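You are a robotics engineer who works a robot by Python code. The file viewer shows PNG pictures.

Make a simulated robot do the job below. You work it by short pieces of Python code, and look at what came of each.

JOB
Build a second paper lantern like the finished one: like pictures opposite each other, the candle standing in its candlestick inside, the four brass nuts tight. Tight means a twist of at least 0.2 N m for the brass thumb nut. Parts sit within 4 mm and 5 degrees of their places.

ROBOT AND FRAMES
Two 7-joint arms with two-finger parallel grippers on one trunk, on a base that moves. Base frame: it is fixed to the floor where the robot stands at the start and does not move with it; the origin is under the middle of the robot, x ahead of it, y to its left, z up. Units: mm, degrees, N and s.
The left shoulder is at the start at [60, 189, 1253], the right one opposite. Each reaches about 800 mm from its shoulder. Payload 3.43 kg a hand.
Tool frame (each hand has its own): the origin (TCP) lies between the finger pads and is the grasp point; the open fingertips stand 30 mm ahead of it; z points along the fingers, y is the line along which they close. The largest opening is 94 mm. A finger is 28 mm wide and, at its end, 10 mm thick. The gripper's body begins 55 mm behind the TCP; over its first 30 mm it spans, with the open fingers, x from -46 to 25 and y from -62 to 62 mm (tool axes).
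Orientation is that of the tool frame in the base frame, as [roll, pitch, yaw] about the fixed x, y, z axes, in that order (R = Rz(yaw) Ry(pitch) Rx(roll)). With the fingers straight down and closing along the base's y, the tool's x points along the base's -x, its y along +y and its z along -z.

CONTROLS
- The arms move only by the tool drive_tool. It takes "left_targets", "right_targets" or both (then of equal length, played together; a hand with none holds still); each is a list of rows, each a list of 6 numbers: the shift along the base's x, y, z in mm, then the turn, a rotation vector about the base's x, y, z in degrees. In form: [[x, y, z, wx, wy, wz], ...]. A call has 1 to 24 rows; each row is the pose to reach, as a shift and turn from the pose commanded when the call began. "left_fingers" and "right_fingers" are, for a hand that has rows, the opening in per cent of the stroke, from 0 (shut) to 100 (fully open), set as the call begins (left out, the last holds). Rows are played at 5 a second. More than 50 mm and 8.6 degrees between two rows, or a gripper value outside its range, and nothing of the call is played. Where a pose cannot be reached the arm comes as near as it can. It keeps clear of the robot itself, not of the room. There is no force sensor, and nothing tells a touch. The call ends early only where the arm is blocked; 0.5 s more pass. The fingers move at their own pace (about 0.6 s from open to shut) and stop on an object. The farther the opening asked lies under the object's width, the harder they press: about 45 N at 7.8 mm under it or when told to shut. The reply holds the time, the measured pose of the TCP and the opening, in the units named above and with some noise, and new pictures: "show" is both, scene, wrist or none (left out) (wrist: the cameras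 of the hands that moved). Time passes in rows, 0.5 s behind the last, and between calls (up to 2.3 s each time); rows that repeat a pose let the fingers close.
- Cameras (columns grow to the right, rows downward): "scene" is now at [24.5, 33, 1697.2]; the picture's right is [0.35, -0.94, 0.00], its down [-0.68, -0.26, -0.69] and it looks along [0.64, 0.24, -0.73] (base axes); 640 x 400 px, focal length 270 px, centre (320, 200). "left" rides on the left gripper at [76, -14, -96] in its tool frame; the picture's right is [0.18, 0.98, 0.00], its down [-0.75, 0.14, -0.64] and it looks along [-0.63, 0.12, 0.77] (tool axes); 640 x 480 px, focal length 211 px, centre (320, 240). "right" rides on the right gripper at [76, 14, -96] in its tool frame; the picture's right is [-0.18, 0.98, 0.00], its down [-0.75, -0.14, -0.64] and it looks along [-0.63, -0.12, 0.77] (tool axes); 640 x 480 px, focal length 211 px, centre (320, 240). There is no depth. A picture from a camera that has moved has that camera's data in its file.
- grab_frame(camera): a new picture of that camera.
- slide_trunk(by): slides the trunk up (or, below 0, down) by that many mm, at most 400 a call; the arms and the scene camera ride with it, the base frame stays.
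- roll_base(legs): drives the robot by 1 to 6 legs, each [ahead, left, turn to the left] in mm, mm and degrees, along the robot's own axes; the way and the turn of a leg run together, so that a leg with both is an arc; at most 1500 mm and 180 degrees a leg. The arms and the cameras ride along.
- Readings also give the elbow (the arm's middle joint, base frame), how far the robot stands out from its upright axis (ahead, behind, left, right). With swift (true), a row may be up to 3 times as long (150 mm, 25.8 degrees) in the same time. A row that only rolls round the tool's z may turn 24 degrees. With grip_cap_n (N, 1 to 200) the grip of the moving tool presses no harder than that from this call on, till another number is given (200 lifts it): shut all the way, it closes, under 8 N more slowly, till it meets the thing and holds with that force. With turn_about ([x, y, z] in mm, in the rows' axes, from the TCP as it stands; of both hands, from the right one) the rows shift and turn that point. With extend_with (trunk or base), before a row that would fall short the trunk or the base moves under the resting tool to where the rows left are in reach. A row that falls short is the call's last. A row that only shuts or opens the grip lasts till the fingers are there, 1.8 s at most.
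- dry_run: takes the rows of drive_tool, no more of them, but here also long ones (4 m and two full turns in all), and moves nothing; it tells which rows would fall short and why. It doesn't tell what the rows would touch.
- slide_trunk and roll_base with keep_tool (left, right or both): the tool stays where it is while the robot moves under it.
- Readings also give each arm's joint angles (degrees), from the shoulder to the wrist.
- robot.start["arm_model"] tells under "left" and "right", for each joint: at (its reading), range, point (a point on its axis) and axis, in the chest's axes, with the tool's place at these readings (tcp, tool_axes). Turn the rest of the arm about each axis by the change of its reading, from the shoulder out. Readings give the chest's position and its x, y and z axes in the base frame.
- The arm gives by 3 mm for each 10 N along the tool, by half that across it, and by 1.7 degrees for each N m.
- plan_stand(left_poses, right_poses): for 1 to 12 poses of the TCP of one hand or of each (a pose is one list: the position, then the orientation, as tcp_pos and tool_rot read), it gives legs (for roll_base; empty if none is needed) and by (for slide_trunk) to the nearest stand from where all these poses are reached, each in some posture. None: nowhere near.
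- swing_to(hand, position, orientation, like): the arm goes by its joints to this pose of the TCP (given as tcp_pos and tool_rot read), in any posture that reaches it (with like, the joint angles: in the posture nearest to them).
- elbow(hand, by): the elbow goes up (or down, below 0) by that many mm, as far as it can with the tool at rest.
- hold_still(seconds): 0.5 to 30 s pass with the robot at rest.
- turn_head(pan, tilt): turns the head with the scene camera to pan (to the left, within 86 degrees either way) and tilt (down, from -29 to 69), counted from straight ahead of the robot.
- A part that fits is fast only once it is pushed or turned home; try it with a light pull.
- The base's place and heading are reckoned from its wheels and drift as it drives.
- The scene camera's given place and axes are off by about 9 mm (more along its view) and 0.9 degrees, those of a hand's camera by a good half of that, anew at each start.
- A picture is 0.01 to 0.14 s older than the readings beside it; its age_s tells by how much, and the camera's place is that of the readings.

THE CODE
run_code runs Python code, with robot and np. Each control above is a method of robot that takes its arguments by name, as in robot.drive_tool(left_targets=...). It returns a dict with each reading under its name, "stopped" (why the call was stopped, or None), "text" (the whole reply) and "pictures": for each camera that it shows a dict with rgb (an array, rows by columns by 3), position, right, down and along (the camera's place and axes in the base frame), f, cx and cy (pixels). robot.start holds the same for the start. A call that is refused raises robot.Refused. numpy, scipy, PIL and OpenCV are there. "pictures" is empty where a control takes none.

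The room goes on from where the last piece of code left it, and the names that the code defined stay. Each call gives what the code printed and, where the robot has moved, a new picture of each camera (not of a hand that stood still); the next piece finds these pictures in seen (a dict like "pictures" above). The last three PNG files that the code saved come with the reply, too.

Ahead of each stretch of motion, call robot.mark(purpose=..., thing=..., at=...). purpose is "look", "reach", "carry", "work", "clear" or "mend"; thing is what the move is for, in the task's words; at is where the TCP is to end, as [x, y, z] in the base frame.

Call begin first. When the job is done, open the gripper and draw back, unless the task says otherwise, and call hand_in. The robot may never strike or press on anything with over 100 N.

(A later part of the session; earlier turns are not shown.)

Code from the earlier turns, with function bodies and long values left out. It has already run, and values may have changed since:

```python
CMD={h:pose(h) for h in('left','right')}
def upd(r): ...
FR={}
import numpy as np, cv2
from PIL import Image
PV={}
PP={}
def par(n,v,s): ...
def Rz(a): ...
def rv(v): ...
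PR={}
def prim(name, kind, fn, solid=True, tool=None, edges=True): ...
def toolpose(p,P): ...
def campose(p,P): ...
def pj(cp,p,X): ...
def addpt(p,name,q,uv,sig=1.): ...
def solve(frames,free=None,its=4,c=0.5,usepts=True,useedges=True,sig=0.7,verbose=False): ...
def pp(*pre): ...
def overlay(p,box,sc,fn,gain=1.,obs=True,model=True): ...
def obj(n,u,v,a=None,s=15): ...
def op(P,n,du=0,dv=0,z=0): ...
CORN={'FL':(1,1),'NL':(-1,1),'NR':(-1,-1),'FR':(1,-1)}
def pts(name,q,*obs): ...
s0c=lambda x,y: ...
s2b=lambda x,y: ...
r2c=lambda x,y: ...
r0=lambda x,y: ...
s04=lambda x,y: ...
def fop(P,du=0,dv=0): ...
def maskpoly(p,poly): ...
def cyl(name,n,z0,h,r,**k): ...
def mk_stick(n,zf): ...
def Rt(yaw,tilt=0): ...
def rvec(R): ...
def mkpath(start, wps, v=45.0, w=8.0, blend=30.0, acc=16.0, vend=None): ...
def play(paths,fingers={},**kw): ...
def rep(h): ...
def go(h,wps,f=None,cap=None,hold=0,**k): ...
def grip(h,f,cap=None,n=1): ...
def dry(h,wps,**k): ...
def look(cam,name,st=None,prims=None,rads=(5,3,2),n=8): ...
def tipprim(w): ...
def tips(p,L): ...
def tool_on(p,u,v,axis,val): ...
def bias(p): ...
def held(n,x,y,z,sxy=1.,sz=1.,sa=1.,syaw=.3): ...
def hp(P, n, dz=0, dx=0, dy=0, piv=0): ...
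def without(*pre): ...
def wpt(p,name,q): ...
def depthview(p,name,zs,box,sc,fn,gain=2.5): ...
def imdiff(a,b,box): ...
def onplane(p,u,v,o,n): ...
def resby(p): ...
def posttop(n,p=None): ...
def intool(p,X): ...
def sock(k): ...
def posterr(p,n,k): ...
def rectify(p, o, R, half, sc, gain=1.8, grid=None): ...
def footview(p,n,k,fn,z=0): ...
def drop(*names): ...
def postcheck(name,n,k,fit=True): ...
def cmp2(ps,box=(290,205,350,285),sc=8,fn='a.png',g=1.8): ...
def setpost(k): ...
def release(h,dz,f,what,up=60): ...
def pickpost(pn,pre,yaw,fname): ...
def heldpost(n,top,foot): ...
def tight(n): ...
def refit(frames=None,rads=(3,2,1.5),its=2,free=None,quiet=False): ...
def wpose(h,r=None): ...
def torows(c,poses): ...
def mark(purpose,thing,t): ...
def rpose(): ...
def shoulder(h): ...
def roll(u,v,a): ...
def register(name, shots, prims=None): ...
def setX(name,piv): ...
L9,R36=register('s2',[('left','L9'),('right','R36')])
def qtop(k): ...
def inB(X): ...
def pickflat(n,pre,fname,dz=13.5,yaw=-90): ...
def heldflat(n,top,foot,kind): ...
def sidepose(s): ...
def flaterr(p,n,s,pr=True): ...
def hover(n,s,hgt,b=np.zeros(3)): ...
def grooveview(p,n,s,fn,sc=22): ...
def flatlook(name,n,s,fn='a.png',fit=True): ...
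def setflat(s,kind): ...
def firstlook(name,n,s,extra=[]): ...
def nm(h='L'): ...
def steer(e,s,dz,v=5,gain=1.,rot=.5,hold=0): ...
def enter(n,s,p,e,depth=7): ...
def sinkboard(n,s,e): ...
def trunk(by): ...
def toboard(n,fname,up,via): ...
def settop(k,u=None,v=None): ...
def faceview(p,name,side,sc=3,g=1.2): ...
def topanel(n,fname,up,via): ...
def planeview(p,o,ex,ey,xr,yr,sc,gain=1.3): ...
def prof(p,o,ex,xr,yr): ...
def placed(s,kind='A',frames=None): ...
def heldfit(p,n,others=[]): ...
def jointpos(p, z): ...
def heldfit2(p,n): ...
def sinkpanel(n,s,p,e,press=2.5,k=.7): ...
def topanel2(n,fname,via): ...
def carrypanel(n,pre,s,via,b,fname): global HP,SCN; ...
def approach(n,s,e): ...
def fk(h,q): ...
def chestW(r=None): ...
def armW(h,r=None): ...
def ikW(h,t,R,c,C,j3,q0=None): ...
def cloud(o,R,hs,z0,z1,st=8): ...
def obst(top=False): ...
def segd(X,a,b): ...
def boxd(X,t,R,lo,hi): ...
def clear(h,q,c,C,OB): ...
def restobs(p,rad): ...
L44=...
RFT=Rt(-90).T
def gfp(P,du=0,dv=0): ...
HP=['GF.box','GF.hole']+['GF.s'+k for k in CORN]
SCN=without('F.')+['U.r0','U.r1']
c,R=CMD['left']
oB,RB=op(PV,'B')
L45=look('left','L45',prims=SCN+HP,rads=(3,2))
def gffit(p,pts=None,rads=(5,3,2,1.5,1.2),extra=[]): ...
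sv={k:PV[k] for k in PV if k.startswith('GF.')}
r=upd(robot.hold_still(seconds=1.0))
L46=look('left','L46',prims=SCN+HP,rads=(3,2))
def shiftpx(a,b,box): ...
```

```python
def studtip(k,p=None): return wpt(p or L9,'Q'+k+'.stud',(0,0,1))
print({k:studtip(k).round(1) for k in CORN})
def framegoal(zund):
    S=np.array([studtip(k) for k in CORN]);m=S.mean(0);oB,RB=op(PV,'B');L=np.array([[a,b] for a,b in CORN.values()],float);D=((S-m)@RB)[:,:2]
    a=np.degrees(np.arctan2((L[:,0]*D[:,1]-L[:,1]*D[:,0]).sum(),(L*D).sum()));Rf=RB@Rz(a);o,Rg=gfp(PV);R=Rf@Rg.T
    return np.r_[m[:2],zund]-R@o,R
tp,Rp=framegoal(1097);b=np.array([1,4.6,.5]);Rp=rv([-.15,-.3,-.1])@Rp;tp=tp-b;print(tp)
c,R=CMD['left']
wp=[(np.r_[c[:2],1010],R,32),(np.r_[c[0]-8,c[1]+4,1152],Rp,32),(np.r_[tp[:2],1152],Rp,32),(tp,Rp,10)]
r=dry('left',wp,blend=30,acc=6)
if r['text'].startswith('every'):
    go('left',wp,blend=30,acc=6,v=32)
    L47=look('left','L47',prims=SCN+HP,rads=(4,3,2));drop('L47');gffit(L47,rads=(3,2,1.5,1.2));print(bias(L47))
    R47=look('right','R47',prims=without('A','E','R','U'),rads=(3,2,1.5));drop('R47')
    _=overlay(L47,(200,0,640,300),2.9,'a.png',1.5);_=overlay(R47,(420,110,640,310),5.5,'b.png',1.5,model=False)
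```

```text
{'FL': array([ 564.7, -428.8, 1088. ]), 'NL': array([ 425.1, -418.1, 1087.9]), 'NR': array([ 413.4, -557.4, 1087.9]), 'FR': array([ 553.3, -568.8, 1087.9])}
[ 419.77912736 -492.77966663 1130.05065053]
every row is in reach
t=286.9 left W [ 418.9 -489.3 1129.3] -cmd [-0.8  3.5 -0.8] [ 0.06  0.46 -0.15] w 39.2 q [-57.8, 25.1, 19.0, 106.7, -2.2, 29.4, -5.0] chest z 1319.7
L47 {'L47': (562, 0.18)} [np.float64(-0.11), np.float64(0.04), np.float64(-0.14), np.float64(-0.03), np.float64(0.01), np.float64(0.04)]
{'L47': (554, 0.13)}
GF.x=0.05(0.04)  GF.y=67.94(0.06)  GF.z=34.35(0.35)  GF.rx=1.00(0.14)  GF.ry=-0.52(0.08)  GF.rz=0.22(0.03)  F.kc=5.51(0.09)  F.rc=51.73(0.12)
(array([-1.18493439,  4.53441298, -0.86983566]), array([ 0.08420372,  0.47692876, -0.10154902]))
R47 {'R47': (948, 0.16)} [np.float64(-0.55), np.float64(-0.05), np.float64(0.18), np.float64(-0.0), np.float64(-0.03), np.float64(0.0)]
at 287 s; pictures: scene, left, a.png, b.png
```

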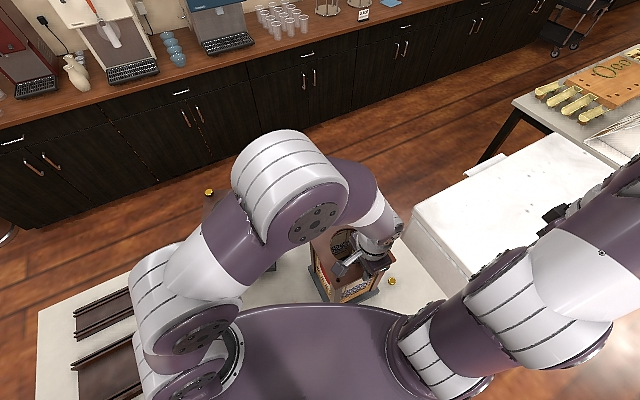

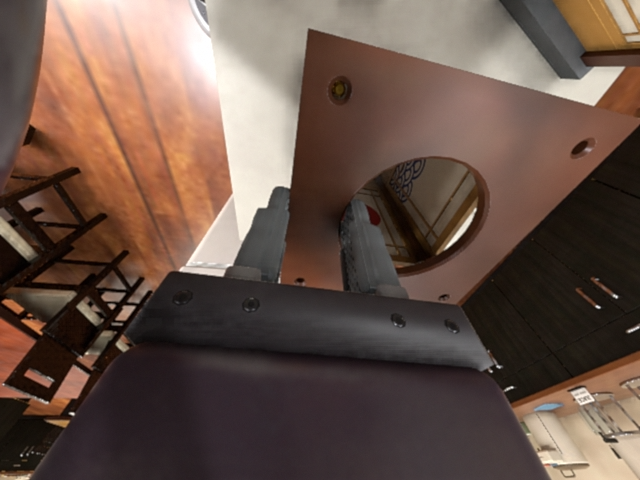

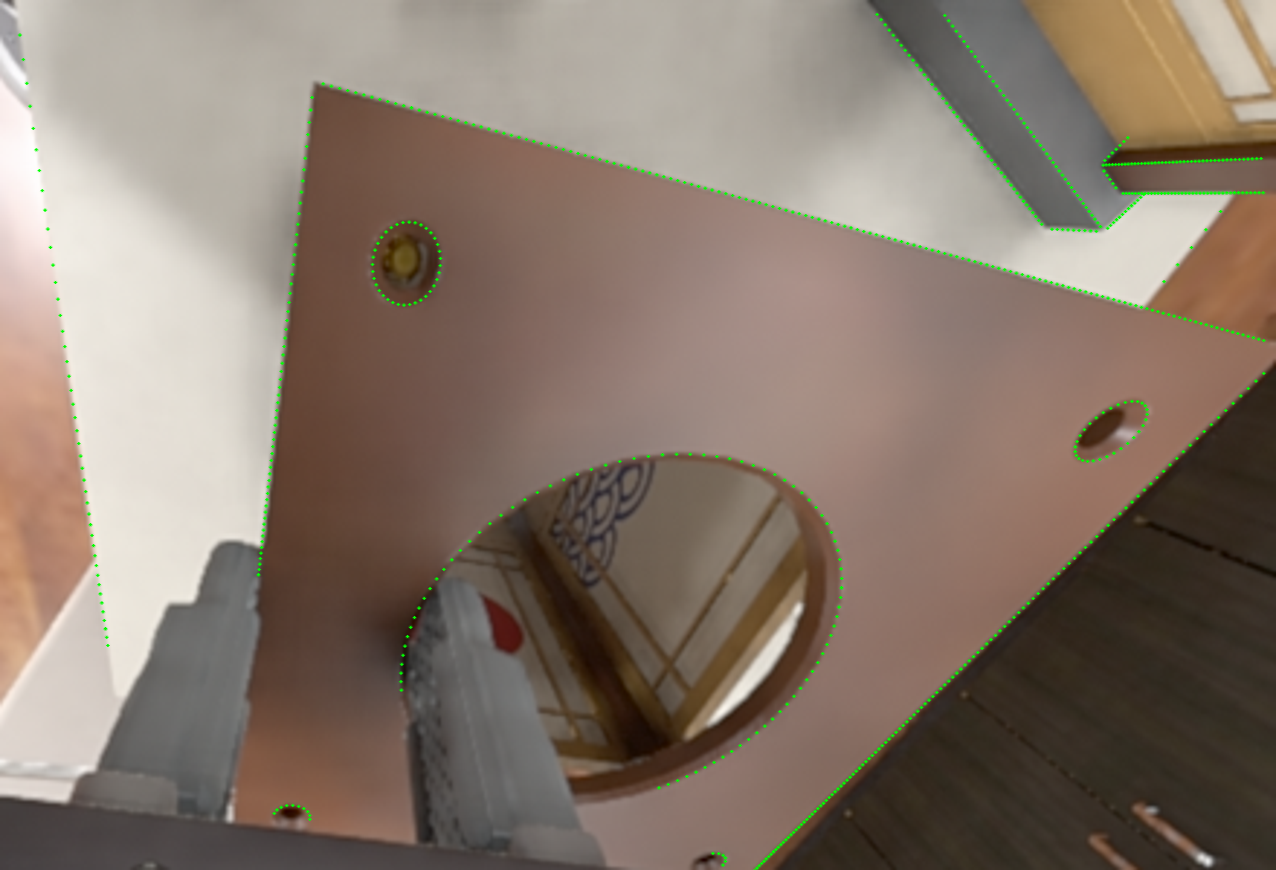

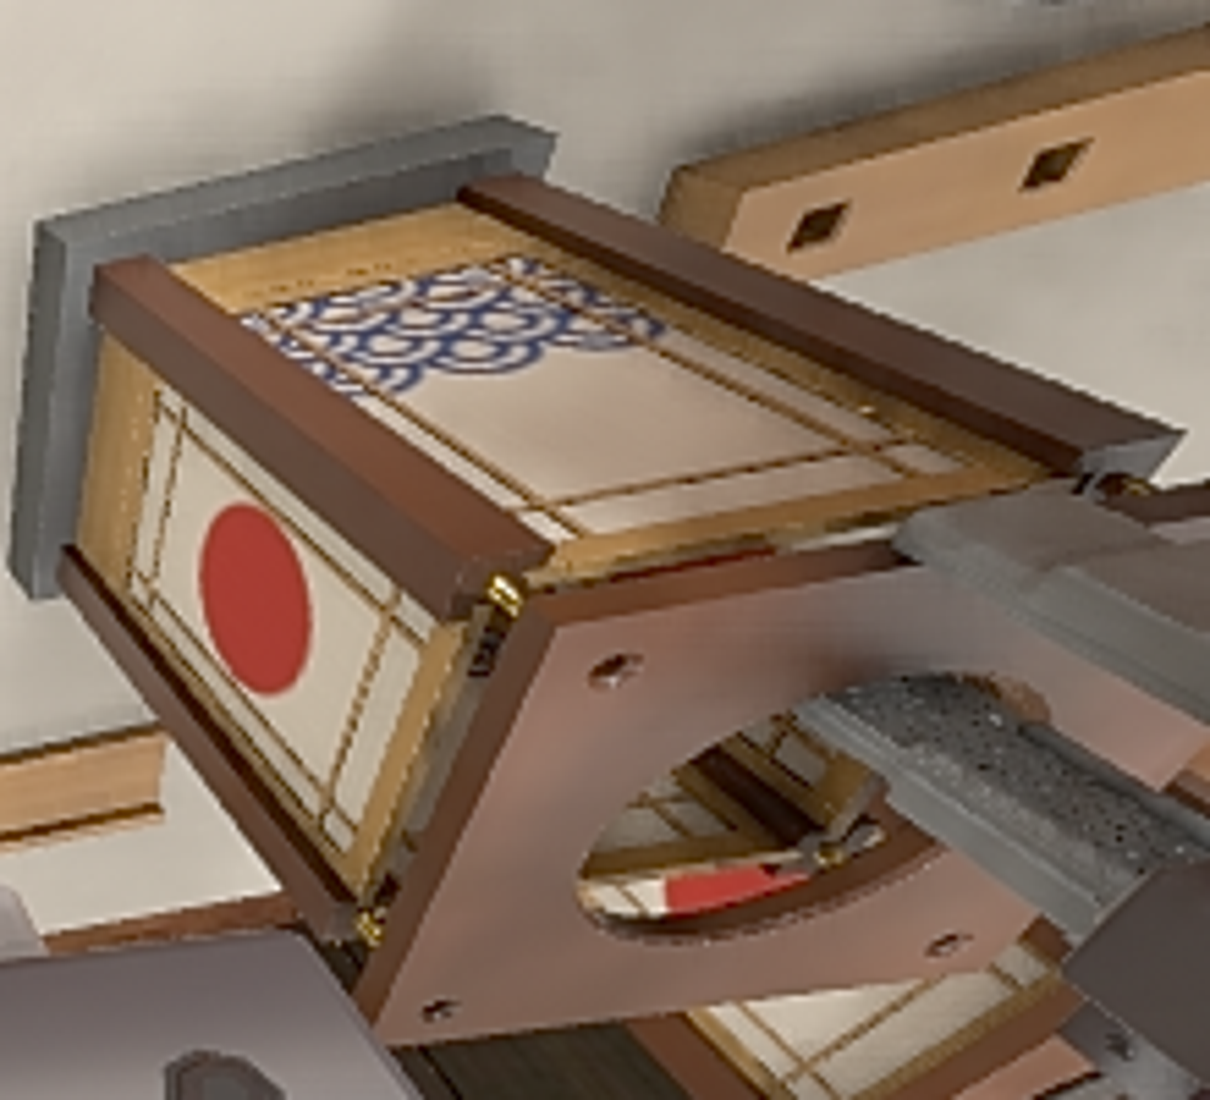

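```python
def frameerr(p):
    oB,RB=op(PV,'B');out={}
    for k in CORN: out[k]=(wpt(p,'GF.s'+k,(0,0,0))-studtip(k))@RB
    print({k:v.round(2) for k,v in out.items()});return np.array(list(out.values()))
# the held frame, seen from the other camera through the left hand's pose
def linkprims(p):
    def mk(du,dv,S):
        def f(P):
            t,R=toolpose(p,P);o,Q=gfp(P,du*P['F.p'],dv*P['F.p']);return t+R@o,R@Q,S(P)
        return f
    prim('XF.box','box',mk(0,0,lambda P:(P['F.s'],P['F.s'],P['F.h'])));prim('XF.hole','circ',mk(0,0,lambda P:(P['F.rc'],P['F.rc'],P['F.h'])));PR['XF.hole']['wt']=.3
    for k,(a,b) in CORN.items(): prim('XF.s'+k,'circ',mk(a,b,lambda P:(P['F.kc'],P['F.kc'],P['F.h'])))
    return ['XF.box','XF.hole']+['XF.s'+k for k in CORN]
e=frameerr(L47)
R47['prims']=without('A','E','R','U')+linkprims(L47)
for k in CORN:
    for q in('.tu','.tv'): PP['Q'+k+q]=(PV['Q'+k+q],.1)
refit([L47,R47,FR['L133'],FR['L134']],rads=(2.5,1.5,1.2),free=lambda m:m.startswith(('GF.','L47.','R47.')) or (m[0]=='Q' and m[-2]=='t'));pp('GF.');print({k:inB(qtop(k))[:2] for k in CORN},bias(L47))
e=frameerr(L47)
_=overlay(R47,(420,110,640,310),5.5,'b.png',1.5)
def studview(p,k='NL',fn='a.png'):
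    o=studtip(k);oB,RB=op(PV,'B');a=rectify(p,o,RB,9,36,gain=2.);b=a.copy()
    for t in np.linspace(0,6.28,40): cv2.circle(b,(int((9+2.5*np.cos(t))*36),int((9+2.5*np.sin(t))*36)),2,(0,255,0),-1)
    Image.fromarray(np.hstack([a,b])).save(fn)
studview(L47)
```

```text
{'FL': array([-2.05, -1.21,  7.08]), 'NL': array([-1.98, -0.15,  6.94]), 'NR': array([-1.98, -0.18,  6.92]), 'FR': array([-2.42, -0.56,  7.11])}
{'L47': (555, 0.13), 'R47': (1020, 0.13), 'L133': (1410, 0.22), 'L134': (1106, 0.14)}
GF.x=0.03(0.04)  GF.y=67.95(0.06)  GF.z=34.20(0.24)  GF.rx=1.06(0.09)  GF.ry=-0.52(0.07)  GF.rz=0.21(0.03)
{'FL': array([70.14, 70.71]), 'NL': array([-69.9 ,  70.01]), 'NR': array([-69.89, -70.04]), 'FR': array([ 70.34, -69.54])} (array([-1.15435923,  4.46381661, -1.13266252]), array([ 0.10400913,  0.47294637, -0.10185074]))
{'FL': array([-2.  , -1.29,  6.85]), 'NL': array([-1.84, -0.38,  6.85]), 'NR': array([-2.  , -0.2 ,  6.78]), 'FR': array([-2.36, -0.91,  6.83])}
at 287 s; pictures: b.png, a.png
```

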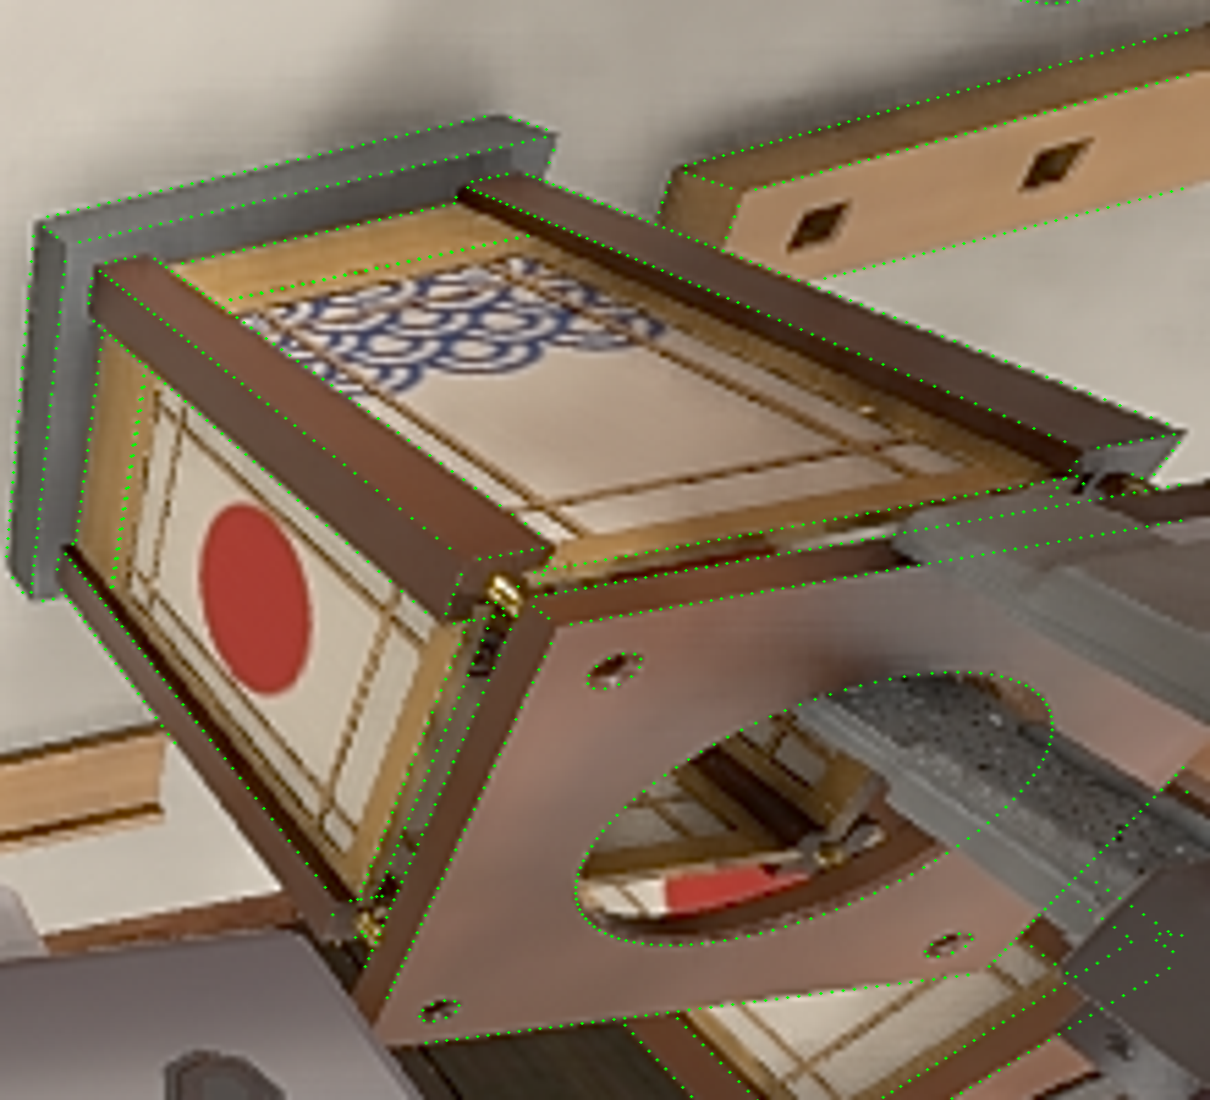

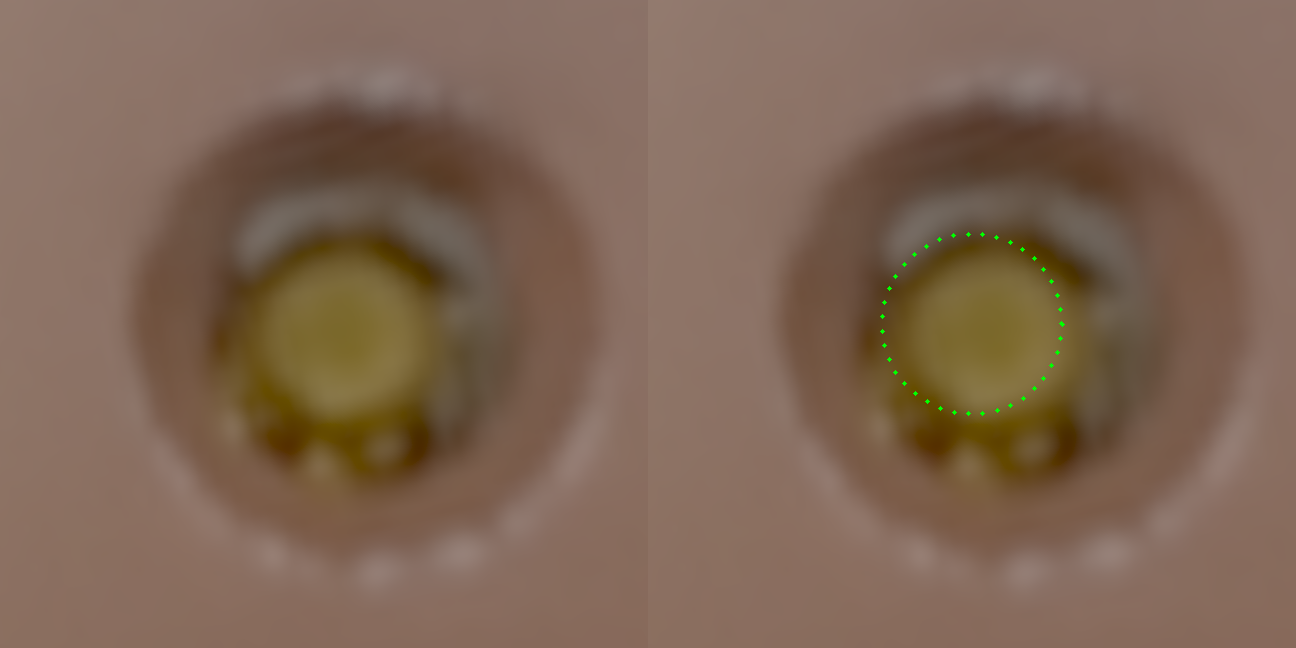

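```python
def framesteer(e,dz,p,gain=.85,v=3,rot=.7):
    oB,RB=op(PV,'B');L=np.array([[a,b] for a,b in CORN.values()],float)*70;m=e.mean(0);yaw=np.degrees((L[:,0]*e[:,1]-L[:,1]*e[:,0]).sum()/(L**2).sum())
    c,R=CMD['left'];ctr=c+R@gfp(PV)[0];Q=Rz(-yaw*rot);c2=ctr+Q@(c-ctr)-gain*RB@np.r_[m[:2],0];print('mean',m.round(2),'yaw',round(yaw,2))
    k=min(abs(dz)*.4,max(e[:,2].min()*.5,.4));go('left',[(c2+[0,0,-k],Q@R,min(v,3)),(c2+[0,0,dz],Q@R,v)],blend=min(k,1.5),acc=4)
def framelook():
    p=look('left',nm(),prims=SCN+HP,rads=(2.5,1.5));drop(p['name']);pr=look('right',nm(),prims=without('A','E','R','U')+linkprims(p),rads=(2.5,1.5));drop(pr['name'])
    for k,s in(('x',.3),('y',.3),('z',1),('rx',.5),('ry',.3),('rz',.2)): PP['GF.'+k]=(PV['GF.'+k],s)
    refit([p,pr],rads=(2,1.5,1.2),free=lambda m:m.startswith(('GF.',p['name']+'.',pr['name']+'.')),quiet=True);pp('GF.');print('bias',*[x.round(2) for x in bias(p)]);return p,pr,frameerr(p)
e+=[.15,.3,0]
framesteer(e,-4.8,L47)
p,pr,e=framelook();studview(p)
```

```text
mean [-1.9  -0.39  6.83] yaw -0.22
t=287.6 left W [ 421.5 -489.1 1124.5] -cmd [ 0.1  3.6 -0.8] [ 0.06  0.56 -0.2 ] w 39.2 q [-57.4, 25.6, 19.3, 106.6, -2.2, 28.8, -5.4] chest z 1319.7
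L135 {'L135': (551, 0.12)} [np.float64(-0.04), np.float64(-0.35), np.float64(0.32), np.float64(-0.04), np.float64(-0.02), np.float64(-0.02)]
L136 {'L136': (1025, 0.16)} [np.float64(-0.51), np.float64(-0.03), np.float64(0.51), np.float64(-0.02), np.float64(-0.01), np.float64(0.01)]
GF.x=0.04(0.04)  GF.y=67.93(0.06)  GF.z=34.23(0.24)  GF.rx=1.06(0.09)  GF.ry=-0.51(0.07)  GF.rz=0.22(0.03)
bias [-0.1   4.47 -0.8 ] [ 0.07  0.49 -0.29]
{'FL': array([ 0.69, -1.16,  2.3 ]), 'NL': array([ 0.85, -0.14,  2.32]), 'NR': array([0.59, 0.03, 2.33]), 'FR': array([ 0.23, -0.78,  2.35])}
at 288 s; pictures: scene, left, a.png
```

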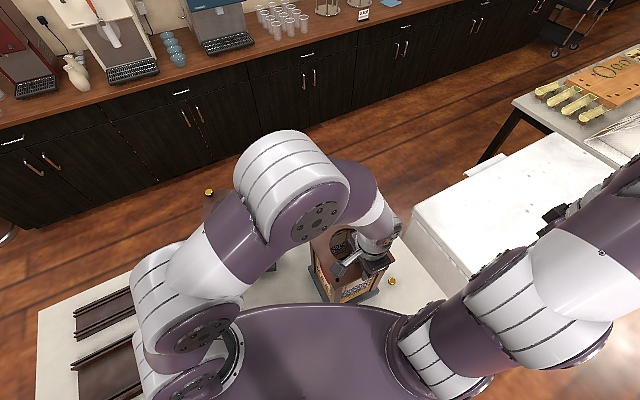

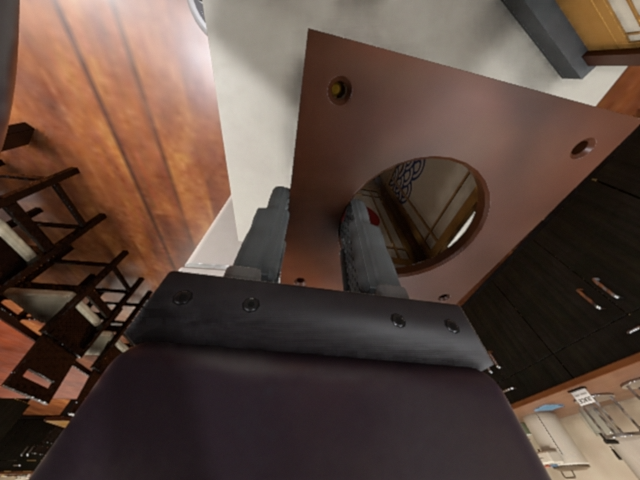

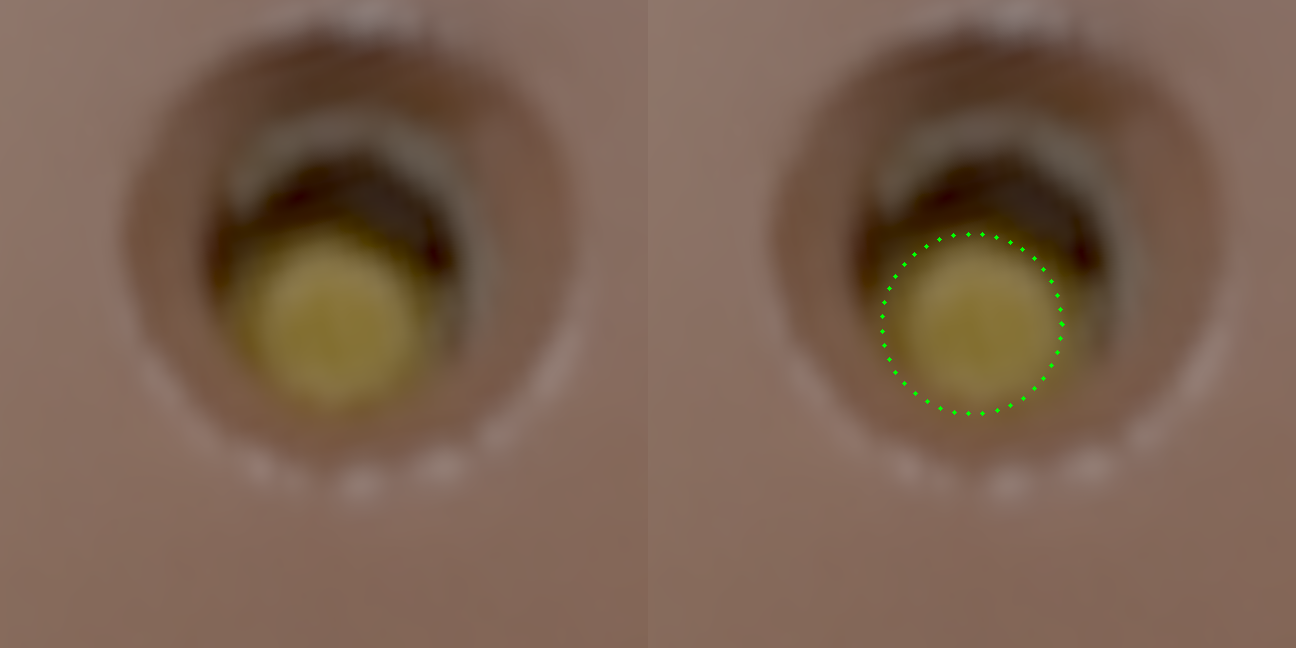

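```python
e+=[.15,.15,0]
framesteer(e,-9,p,gain=.9,v=2,rot=1.2)
p2,pr2,e2=framelook();studview(p2)
_=overlay(pr2,(420,110,640,310),5.5,'b.png',1.5,model=False)
```

```text
mean [ 0.74 -0.36  2.32] yaw -0.26
t=288.8 left W [ 420.  -489.1 1115.6] -cmd [-0.7  3.7 -0.7] [-0.27  0.19 -0.02] w 39.2 q [-57.6, 26.3, 20.0, 106.5, -2.9, 27.3, -4.1] chest z 1319.7
L137 {'L137': (556, 0.14)} [np.float64(0.13), np.float64(0.29), np.float64(0.8), np.float64(0.03), np.float64(-0.05), np.float64(-0.02)]
L138 {'L138': (983, 0.15)} [np.float64(-0.65), np.float64(-0.15), np.float64(0.45), np.float64(-0.01), np.float64(-0.01), np.float64(-0.0)]
GF.x=0.03(0.04)  GF.y=67.92(0.06)  GF.z=34.14(0.24)  GF.rx=1.07(0.09)  GF.ry=-0.53(0.06)  GF.rz=0.22(0.03)
bias [-0.2   4.71  0.4 ] [-0.16  0.2  -0.06]
{'FL': array([-0.59,  0.21, -4.98]), 'NL': array([-0.42, -0.11, -5.68]), 'NR': array([ 0.64,  0.07, -5.13]), 'FR': array([ 0.27,  0.59, -4.39])}
at 289 s; pictures: scene, left, a.png, b.png
```

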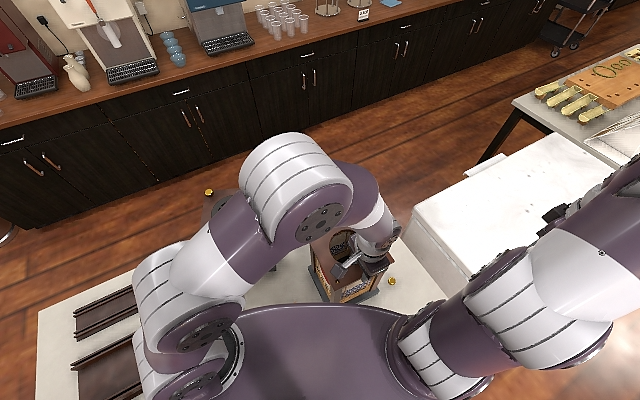

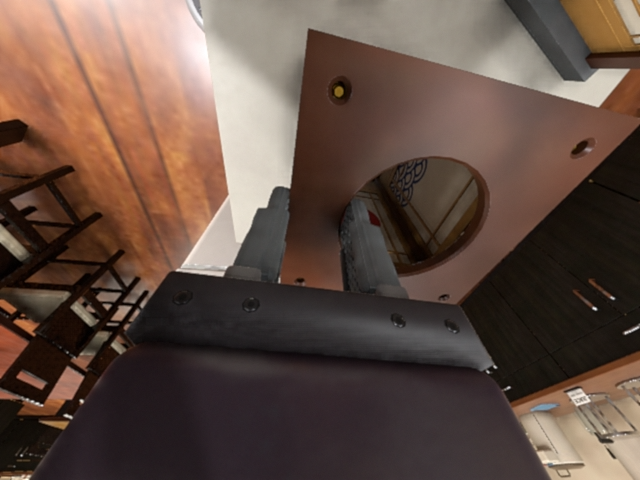

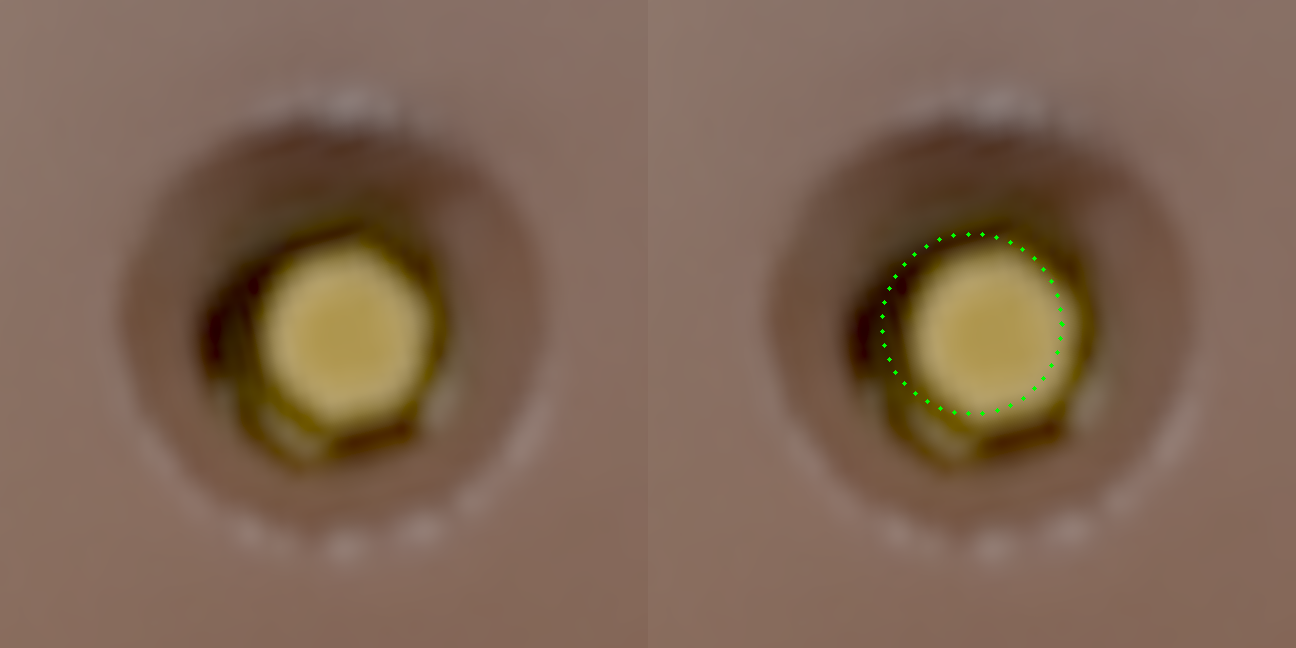

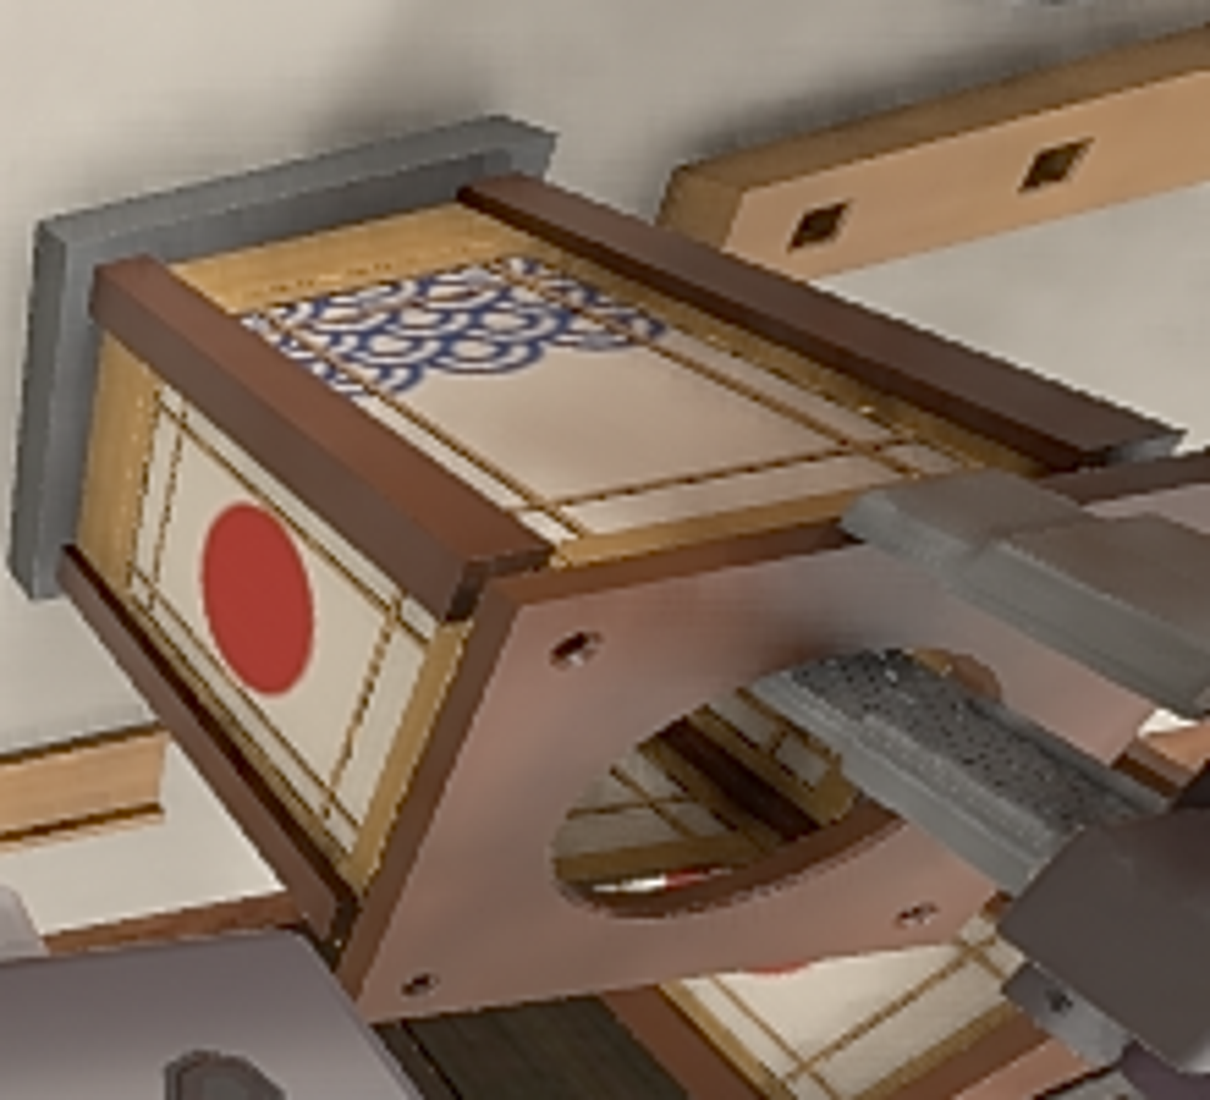

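```python
c,R=CMD['left'];go('left',[(c+[0,0,-17.5],R)],v=4,acc=3)
p3,pr3,e3=framelook();print('underside above post tops',[round(float(wpt(p3,'GF.s'+k,(0,0,0))[2]-qtop(k)[2]),2) for k in CORN])
_=overlay(p3,(200,0,640,320),2.9,'a.png',1.5,model=False);_=overlay(pr3,(420,110,640,310),5.5,'b.png',1.5,model=False)
```

```text
t=290.3 left W [ 420.5 -488.  1101.7] -cmd [-0.2  4.8  2.9] [-0.15  0.38 -0.11] w 38.9 q [-57.6, 28.4, 21.0, 105.5, -2.8, 25.3, -4.1] chest z 1320.0
L139 {'L139': (556, 0.17)} [np.float64(-0.03), np.float64(0.27), np.float64(0.31), np.float64(-0.04), np.float64(-0.03), np.float64(0.0)]
L140 {'L140': (996, 0.16)} [np.float64(-0.13), np.float64(0.46), np.float64(0.82), np.float64(-0.05), np.float64(-0.02), np.float64(0.03)]
GF.x=0.07(0.04)  GF.y=67.92(0.06)  GF.z=34.50(0.23)  GF.rx=0.99(0.09)  GF.ry=-0.41(0.08)  GF.rz=0.23(0.03)
bias [-0.05  4.54  2.77] [-0.06  0.39 -0.11]
{'FL': array([-4.600e-01, -2.000e-02, -2.049e+01]), 'NL': array([ -0.3 ,  -0.18, -20.9 ]), 'NR': array([  0.61,   0.  , -20.86]), 'FR': array([  0.25,   0.37, -20.41])}
underside above post tops [1.11, 0.71, 0.74, 1.19]
at 290 s; pictures: scene, left, a.png, b.png
```

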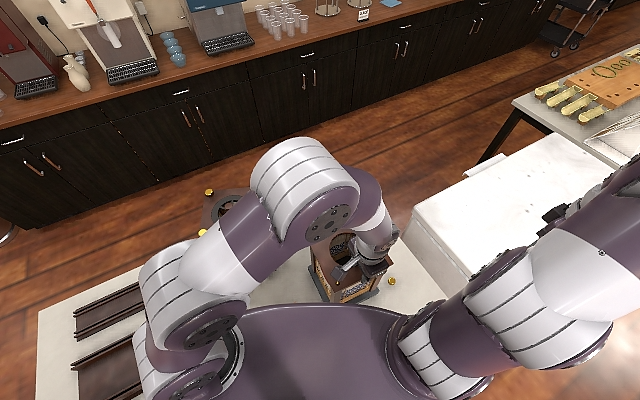

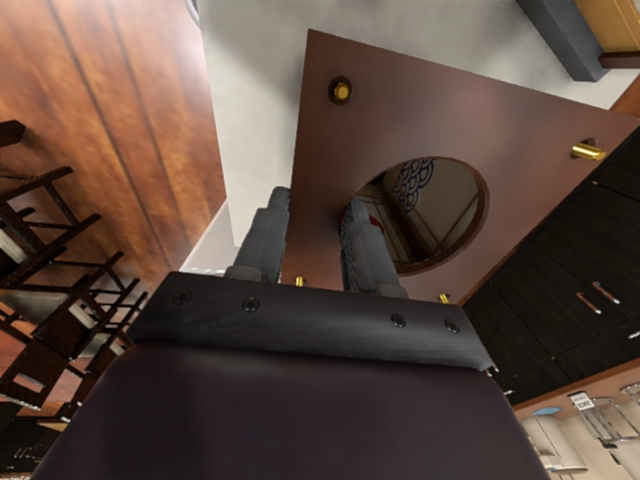

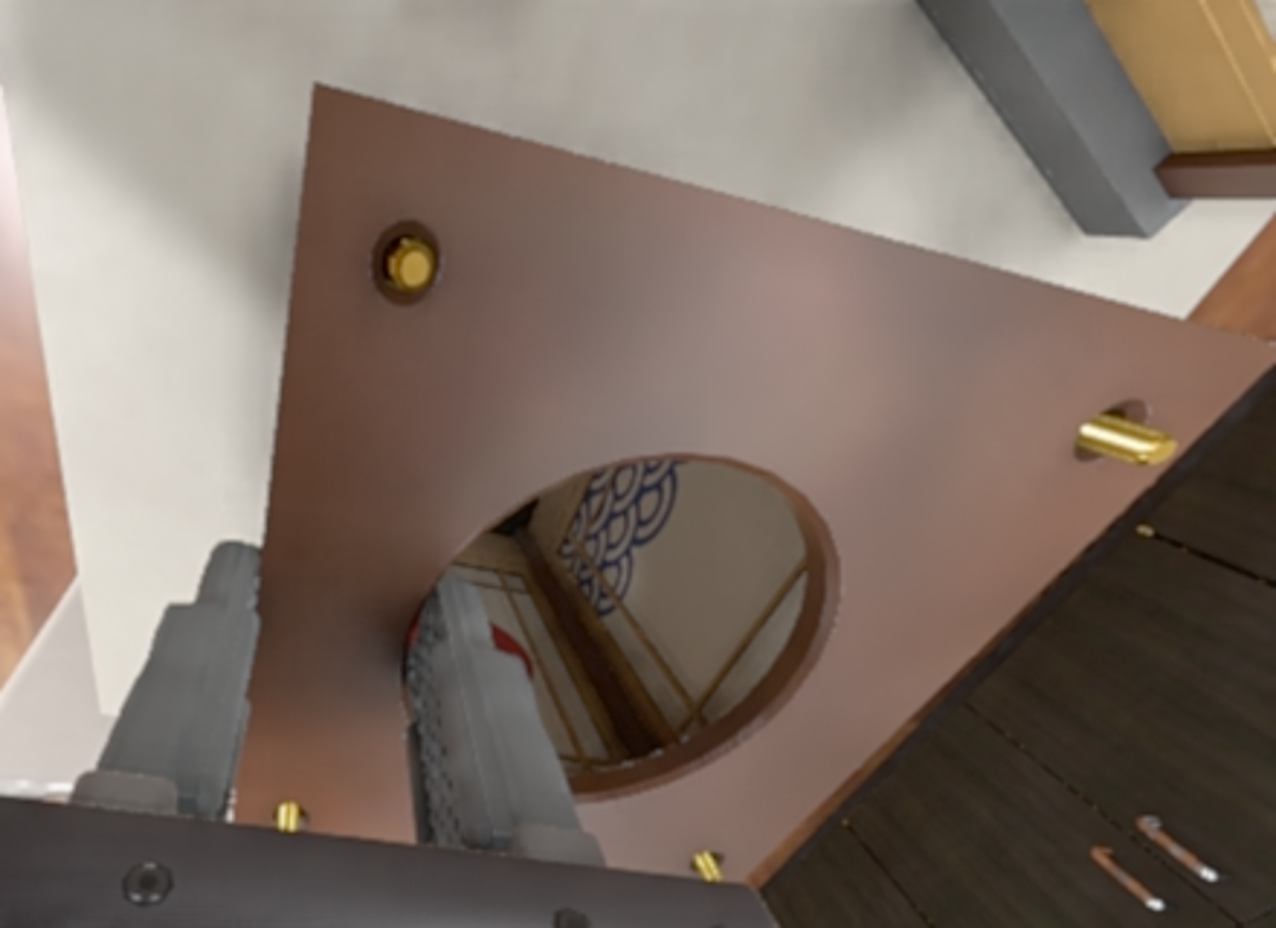

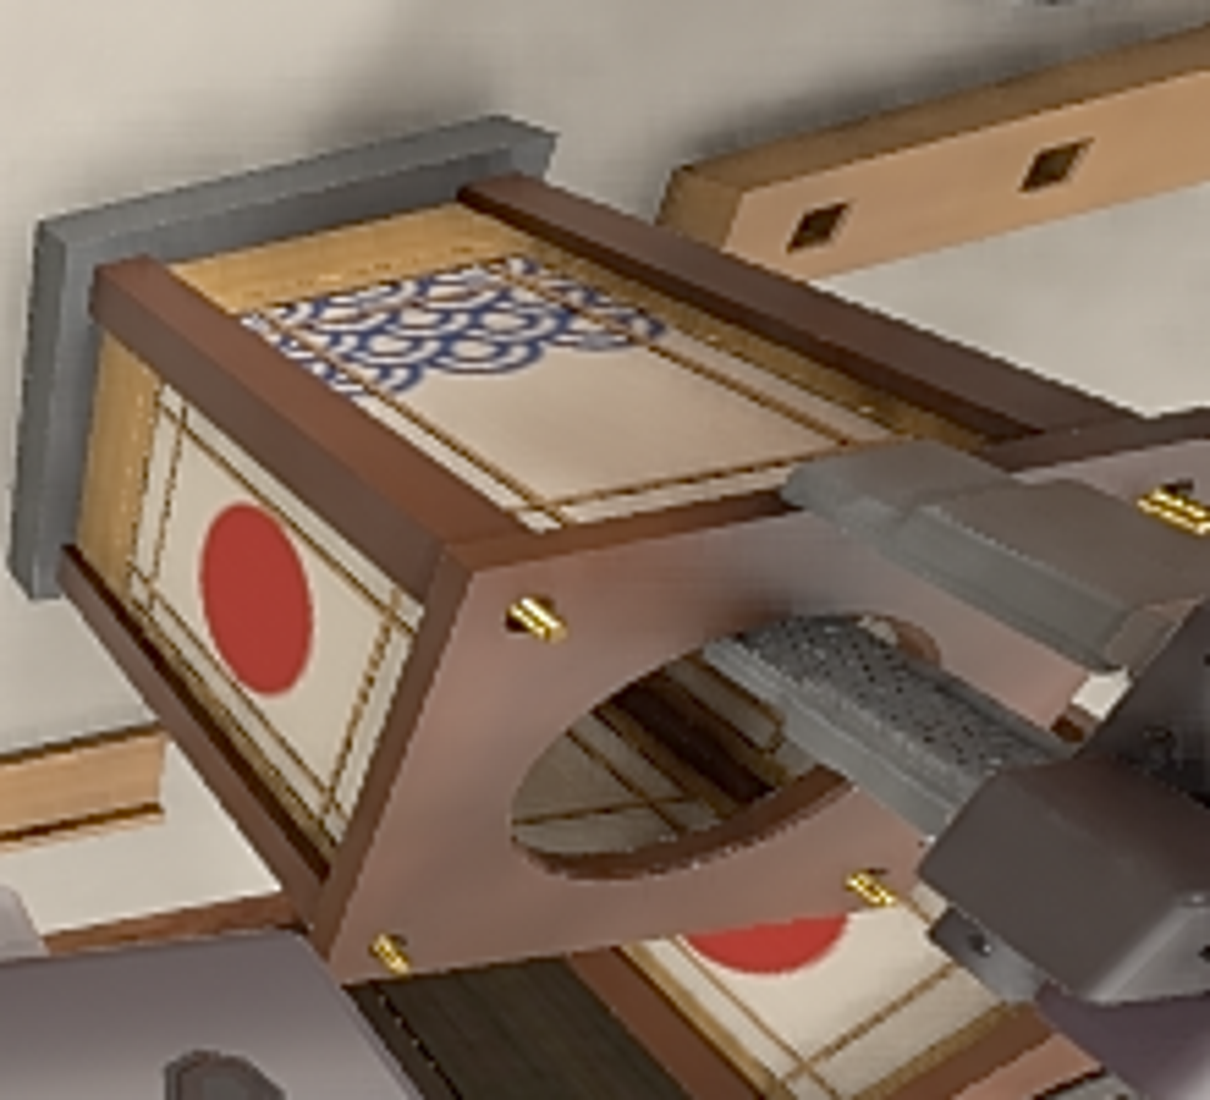

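```python
c,R=CMD['left'];mark('clear','top frame',c+[0,0,50])
play({'left':[(c+[0,0,1.5],R),(c+[0,0,3],R)]},{'left':50})
# the frame now belongs to the lantern
t,Rr=toolpose(p3,PV);o,Q=gfp(PV);oW=t+Rr@o;Rw=Rr@Q
par('F.u',oW[0],.7);par('F.v',oW[1],.7);par('F.z',oW[2]-PV['T.z'],.7);par('F.a',np.degrees(np.arctan2(Rw[1,0],Rw[0,0])),.3);par('F.tu',0,.15);par('F.tv',0,.15);par('F.r',PV['F.rc'],.1);par('F.k',PV['F.kc'],.1)
SCN=SCN+['F.box','F.hole']+['F.s'+k for k in CORN];PR['F.hole']['wt']=.3
p4=look('left',nm(),rads=(3,2,1.5));pr4=look('right',nm(),prims=without('A','E','R','U'),rads=(3,2,1.5))
for k in CORN:
    for q in('.tu','.tv'): PP['Q'+k+q]=(PV['Q'+k+q],.12)
refit([p4,pr4],rads=(2,1.5,1.2),free=lambda m:m.startswith(('F.u','F.v','F.z','F.a','F.t',p4['name']+'.',pr4['name']+'.')) or (m[0]=='Q' and m[-2]=='t'));pp('F.','N');print(fop(PV)[0],{k:inB(studtip(k)) for k in CORN},bias(p4))
def nutcrop(p,X,half=22,sc=300):
    cp=campose(p,PV);d=X-cp[0];D=np.linalg.norm(d);d/=D;a=np.cross(d,[0,0,1.]);a/=np.linalg.norm(a);b=np.cross(a,d)
    return planeview(p,X,a,b,(-half,half),(-half,half),sc/half/2,gain=1.5)[:sc,:sc],D,np.degrees(np.arcsin(-d[2]))
def bestviews(X,n=4,maxel=90):
    out=[]
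    for nme,p in FR.items():
        if 'R0' not in p or f'{nme}.n0' not in PV or p['cam']=='scene': continue
        try: cp=campose(p,PV)
        except Exception: continue
        uv,z=pj(cp,p,X);d=cp[0]-X;el=np.degrees(np.arctan2(d[2],np.hypot(*d[:2])))
        if z[0]<20 or uv.min()<12 or uv[0,0]>628 or uv[0,1]>468 or el>maxel or p.get('mask',np.zeros((480,640)))[int(uv[0,1]),int(uv[0,0])] or (245<uv[0,0]<400 and uv[0,1]>185): continue
        out.append((z[0]/(1.3 if p['cam']=='right' else 1),nme))
    return [x[1] for x in sorted(out)[:n]]
oM,RM=op(PV,'M');rows=[]
for X,el in((oM+RM@[-70,-70,0]+[0,0,1086-801.4],45),(wpt(L9,'N1.c',(0,0,.5)),60),(wpt(L9,'N4.c',(0,0,.5)),50)):
    v=bestviews(X,4,el);cs=[nutcrop(FR[k],X) for k in v];print(v,[(round(c_[1]),round(c_[2])) for c_ in cs]);rows.append(np.hstack([c_[0] for c_ in cs]))
Image.fromarray(np.vstack(rows)).save('a.png')
```

```text
t=291.0 left W [ 420.6 -488.2 1101.2] -cmd [-0.2  4.5 -0.6] [-0.05  0.37 -0.11] w 50.0 q [-57.6, 28.5, 20.9, 105.5, -2.8, 25.4, -4.1] chest z 1319.7
L141 {'L141': (600, 0.15)} [np.float64(0.06), np.float64(-0.04), np.float64(0.41), np.float64(-0.04), np.float64(0.0), np.float64(0.02)]
L142 {'L142': (1006, 0.16)} [np.float64(-0.28), np.float64(0.14), np.float64(0.64), np.float64(-0.01), np.float64(-0.01), np.float64(0.03)]
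{'L141': (589, 0.14), 'L142': (982, 0.13)}
F.u=488.98(0.24)  F.v=-493.21(0.19)  F.a=-4.37(0.04)  F.s=87.95(0.08)  F.z=265.69(0.23)  F.h=11.60(0.22)  F.r=51.73(0.11)  F.k=5.51(0.13)  F.tu=-0.03(0.07)  F.tv=0.04(0.07)  F.p=69.94(0.13)  N.r=12.12(0.08)  N.h=14.18(0.22)  N1.u=399.63(0.31)  N1.v=-642.50(0.31)  N2.u=845.95(0.52)  N2.v=-735.26(0.44)  N3.u=860.22(0.57)  N3.v=-48.56(0.49)  N4.u=590.33(0.41)  N4.v=-44.48(0.40)  F.kc=5.51(0.09)  F.rc=51.73(0.12)  F.kb=3.60(0.00)
[ 488.97687867 -493.21335503 1067.06808203] {'FL': array([  70.3 ,   70.44, 1087.96]), 'NL': array([ -69.62,   69.87, 1087.91]), 'NR': array([ -69.99,  -69.95, 1087.9 ]), 'FR': array([  70.4 ,  -69.52, 1087.91])} (array([-0.09886999,  4.29289143, -0.71994208]), array([ 0.00321328,  0.39995528, -0.12333123]))
['R16', 'L8', 'L132', 'L133'] [(260, 33), (295, 39), (392, 13), (393, 13)]
['R15', 'R14', 'R13', 'L42'] [(276, 54), (280, 54), (295, 56), (364, 20)]
['L23', 'L26', 'L22', 'L25'] [(355, 25), (314, 28), (382, 32), (344, 36)]
at 291 s; pictures: scene, left, a.png
```

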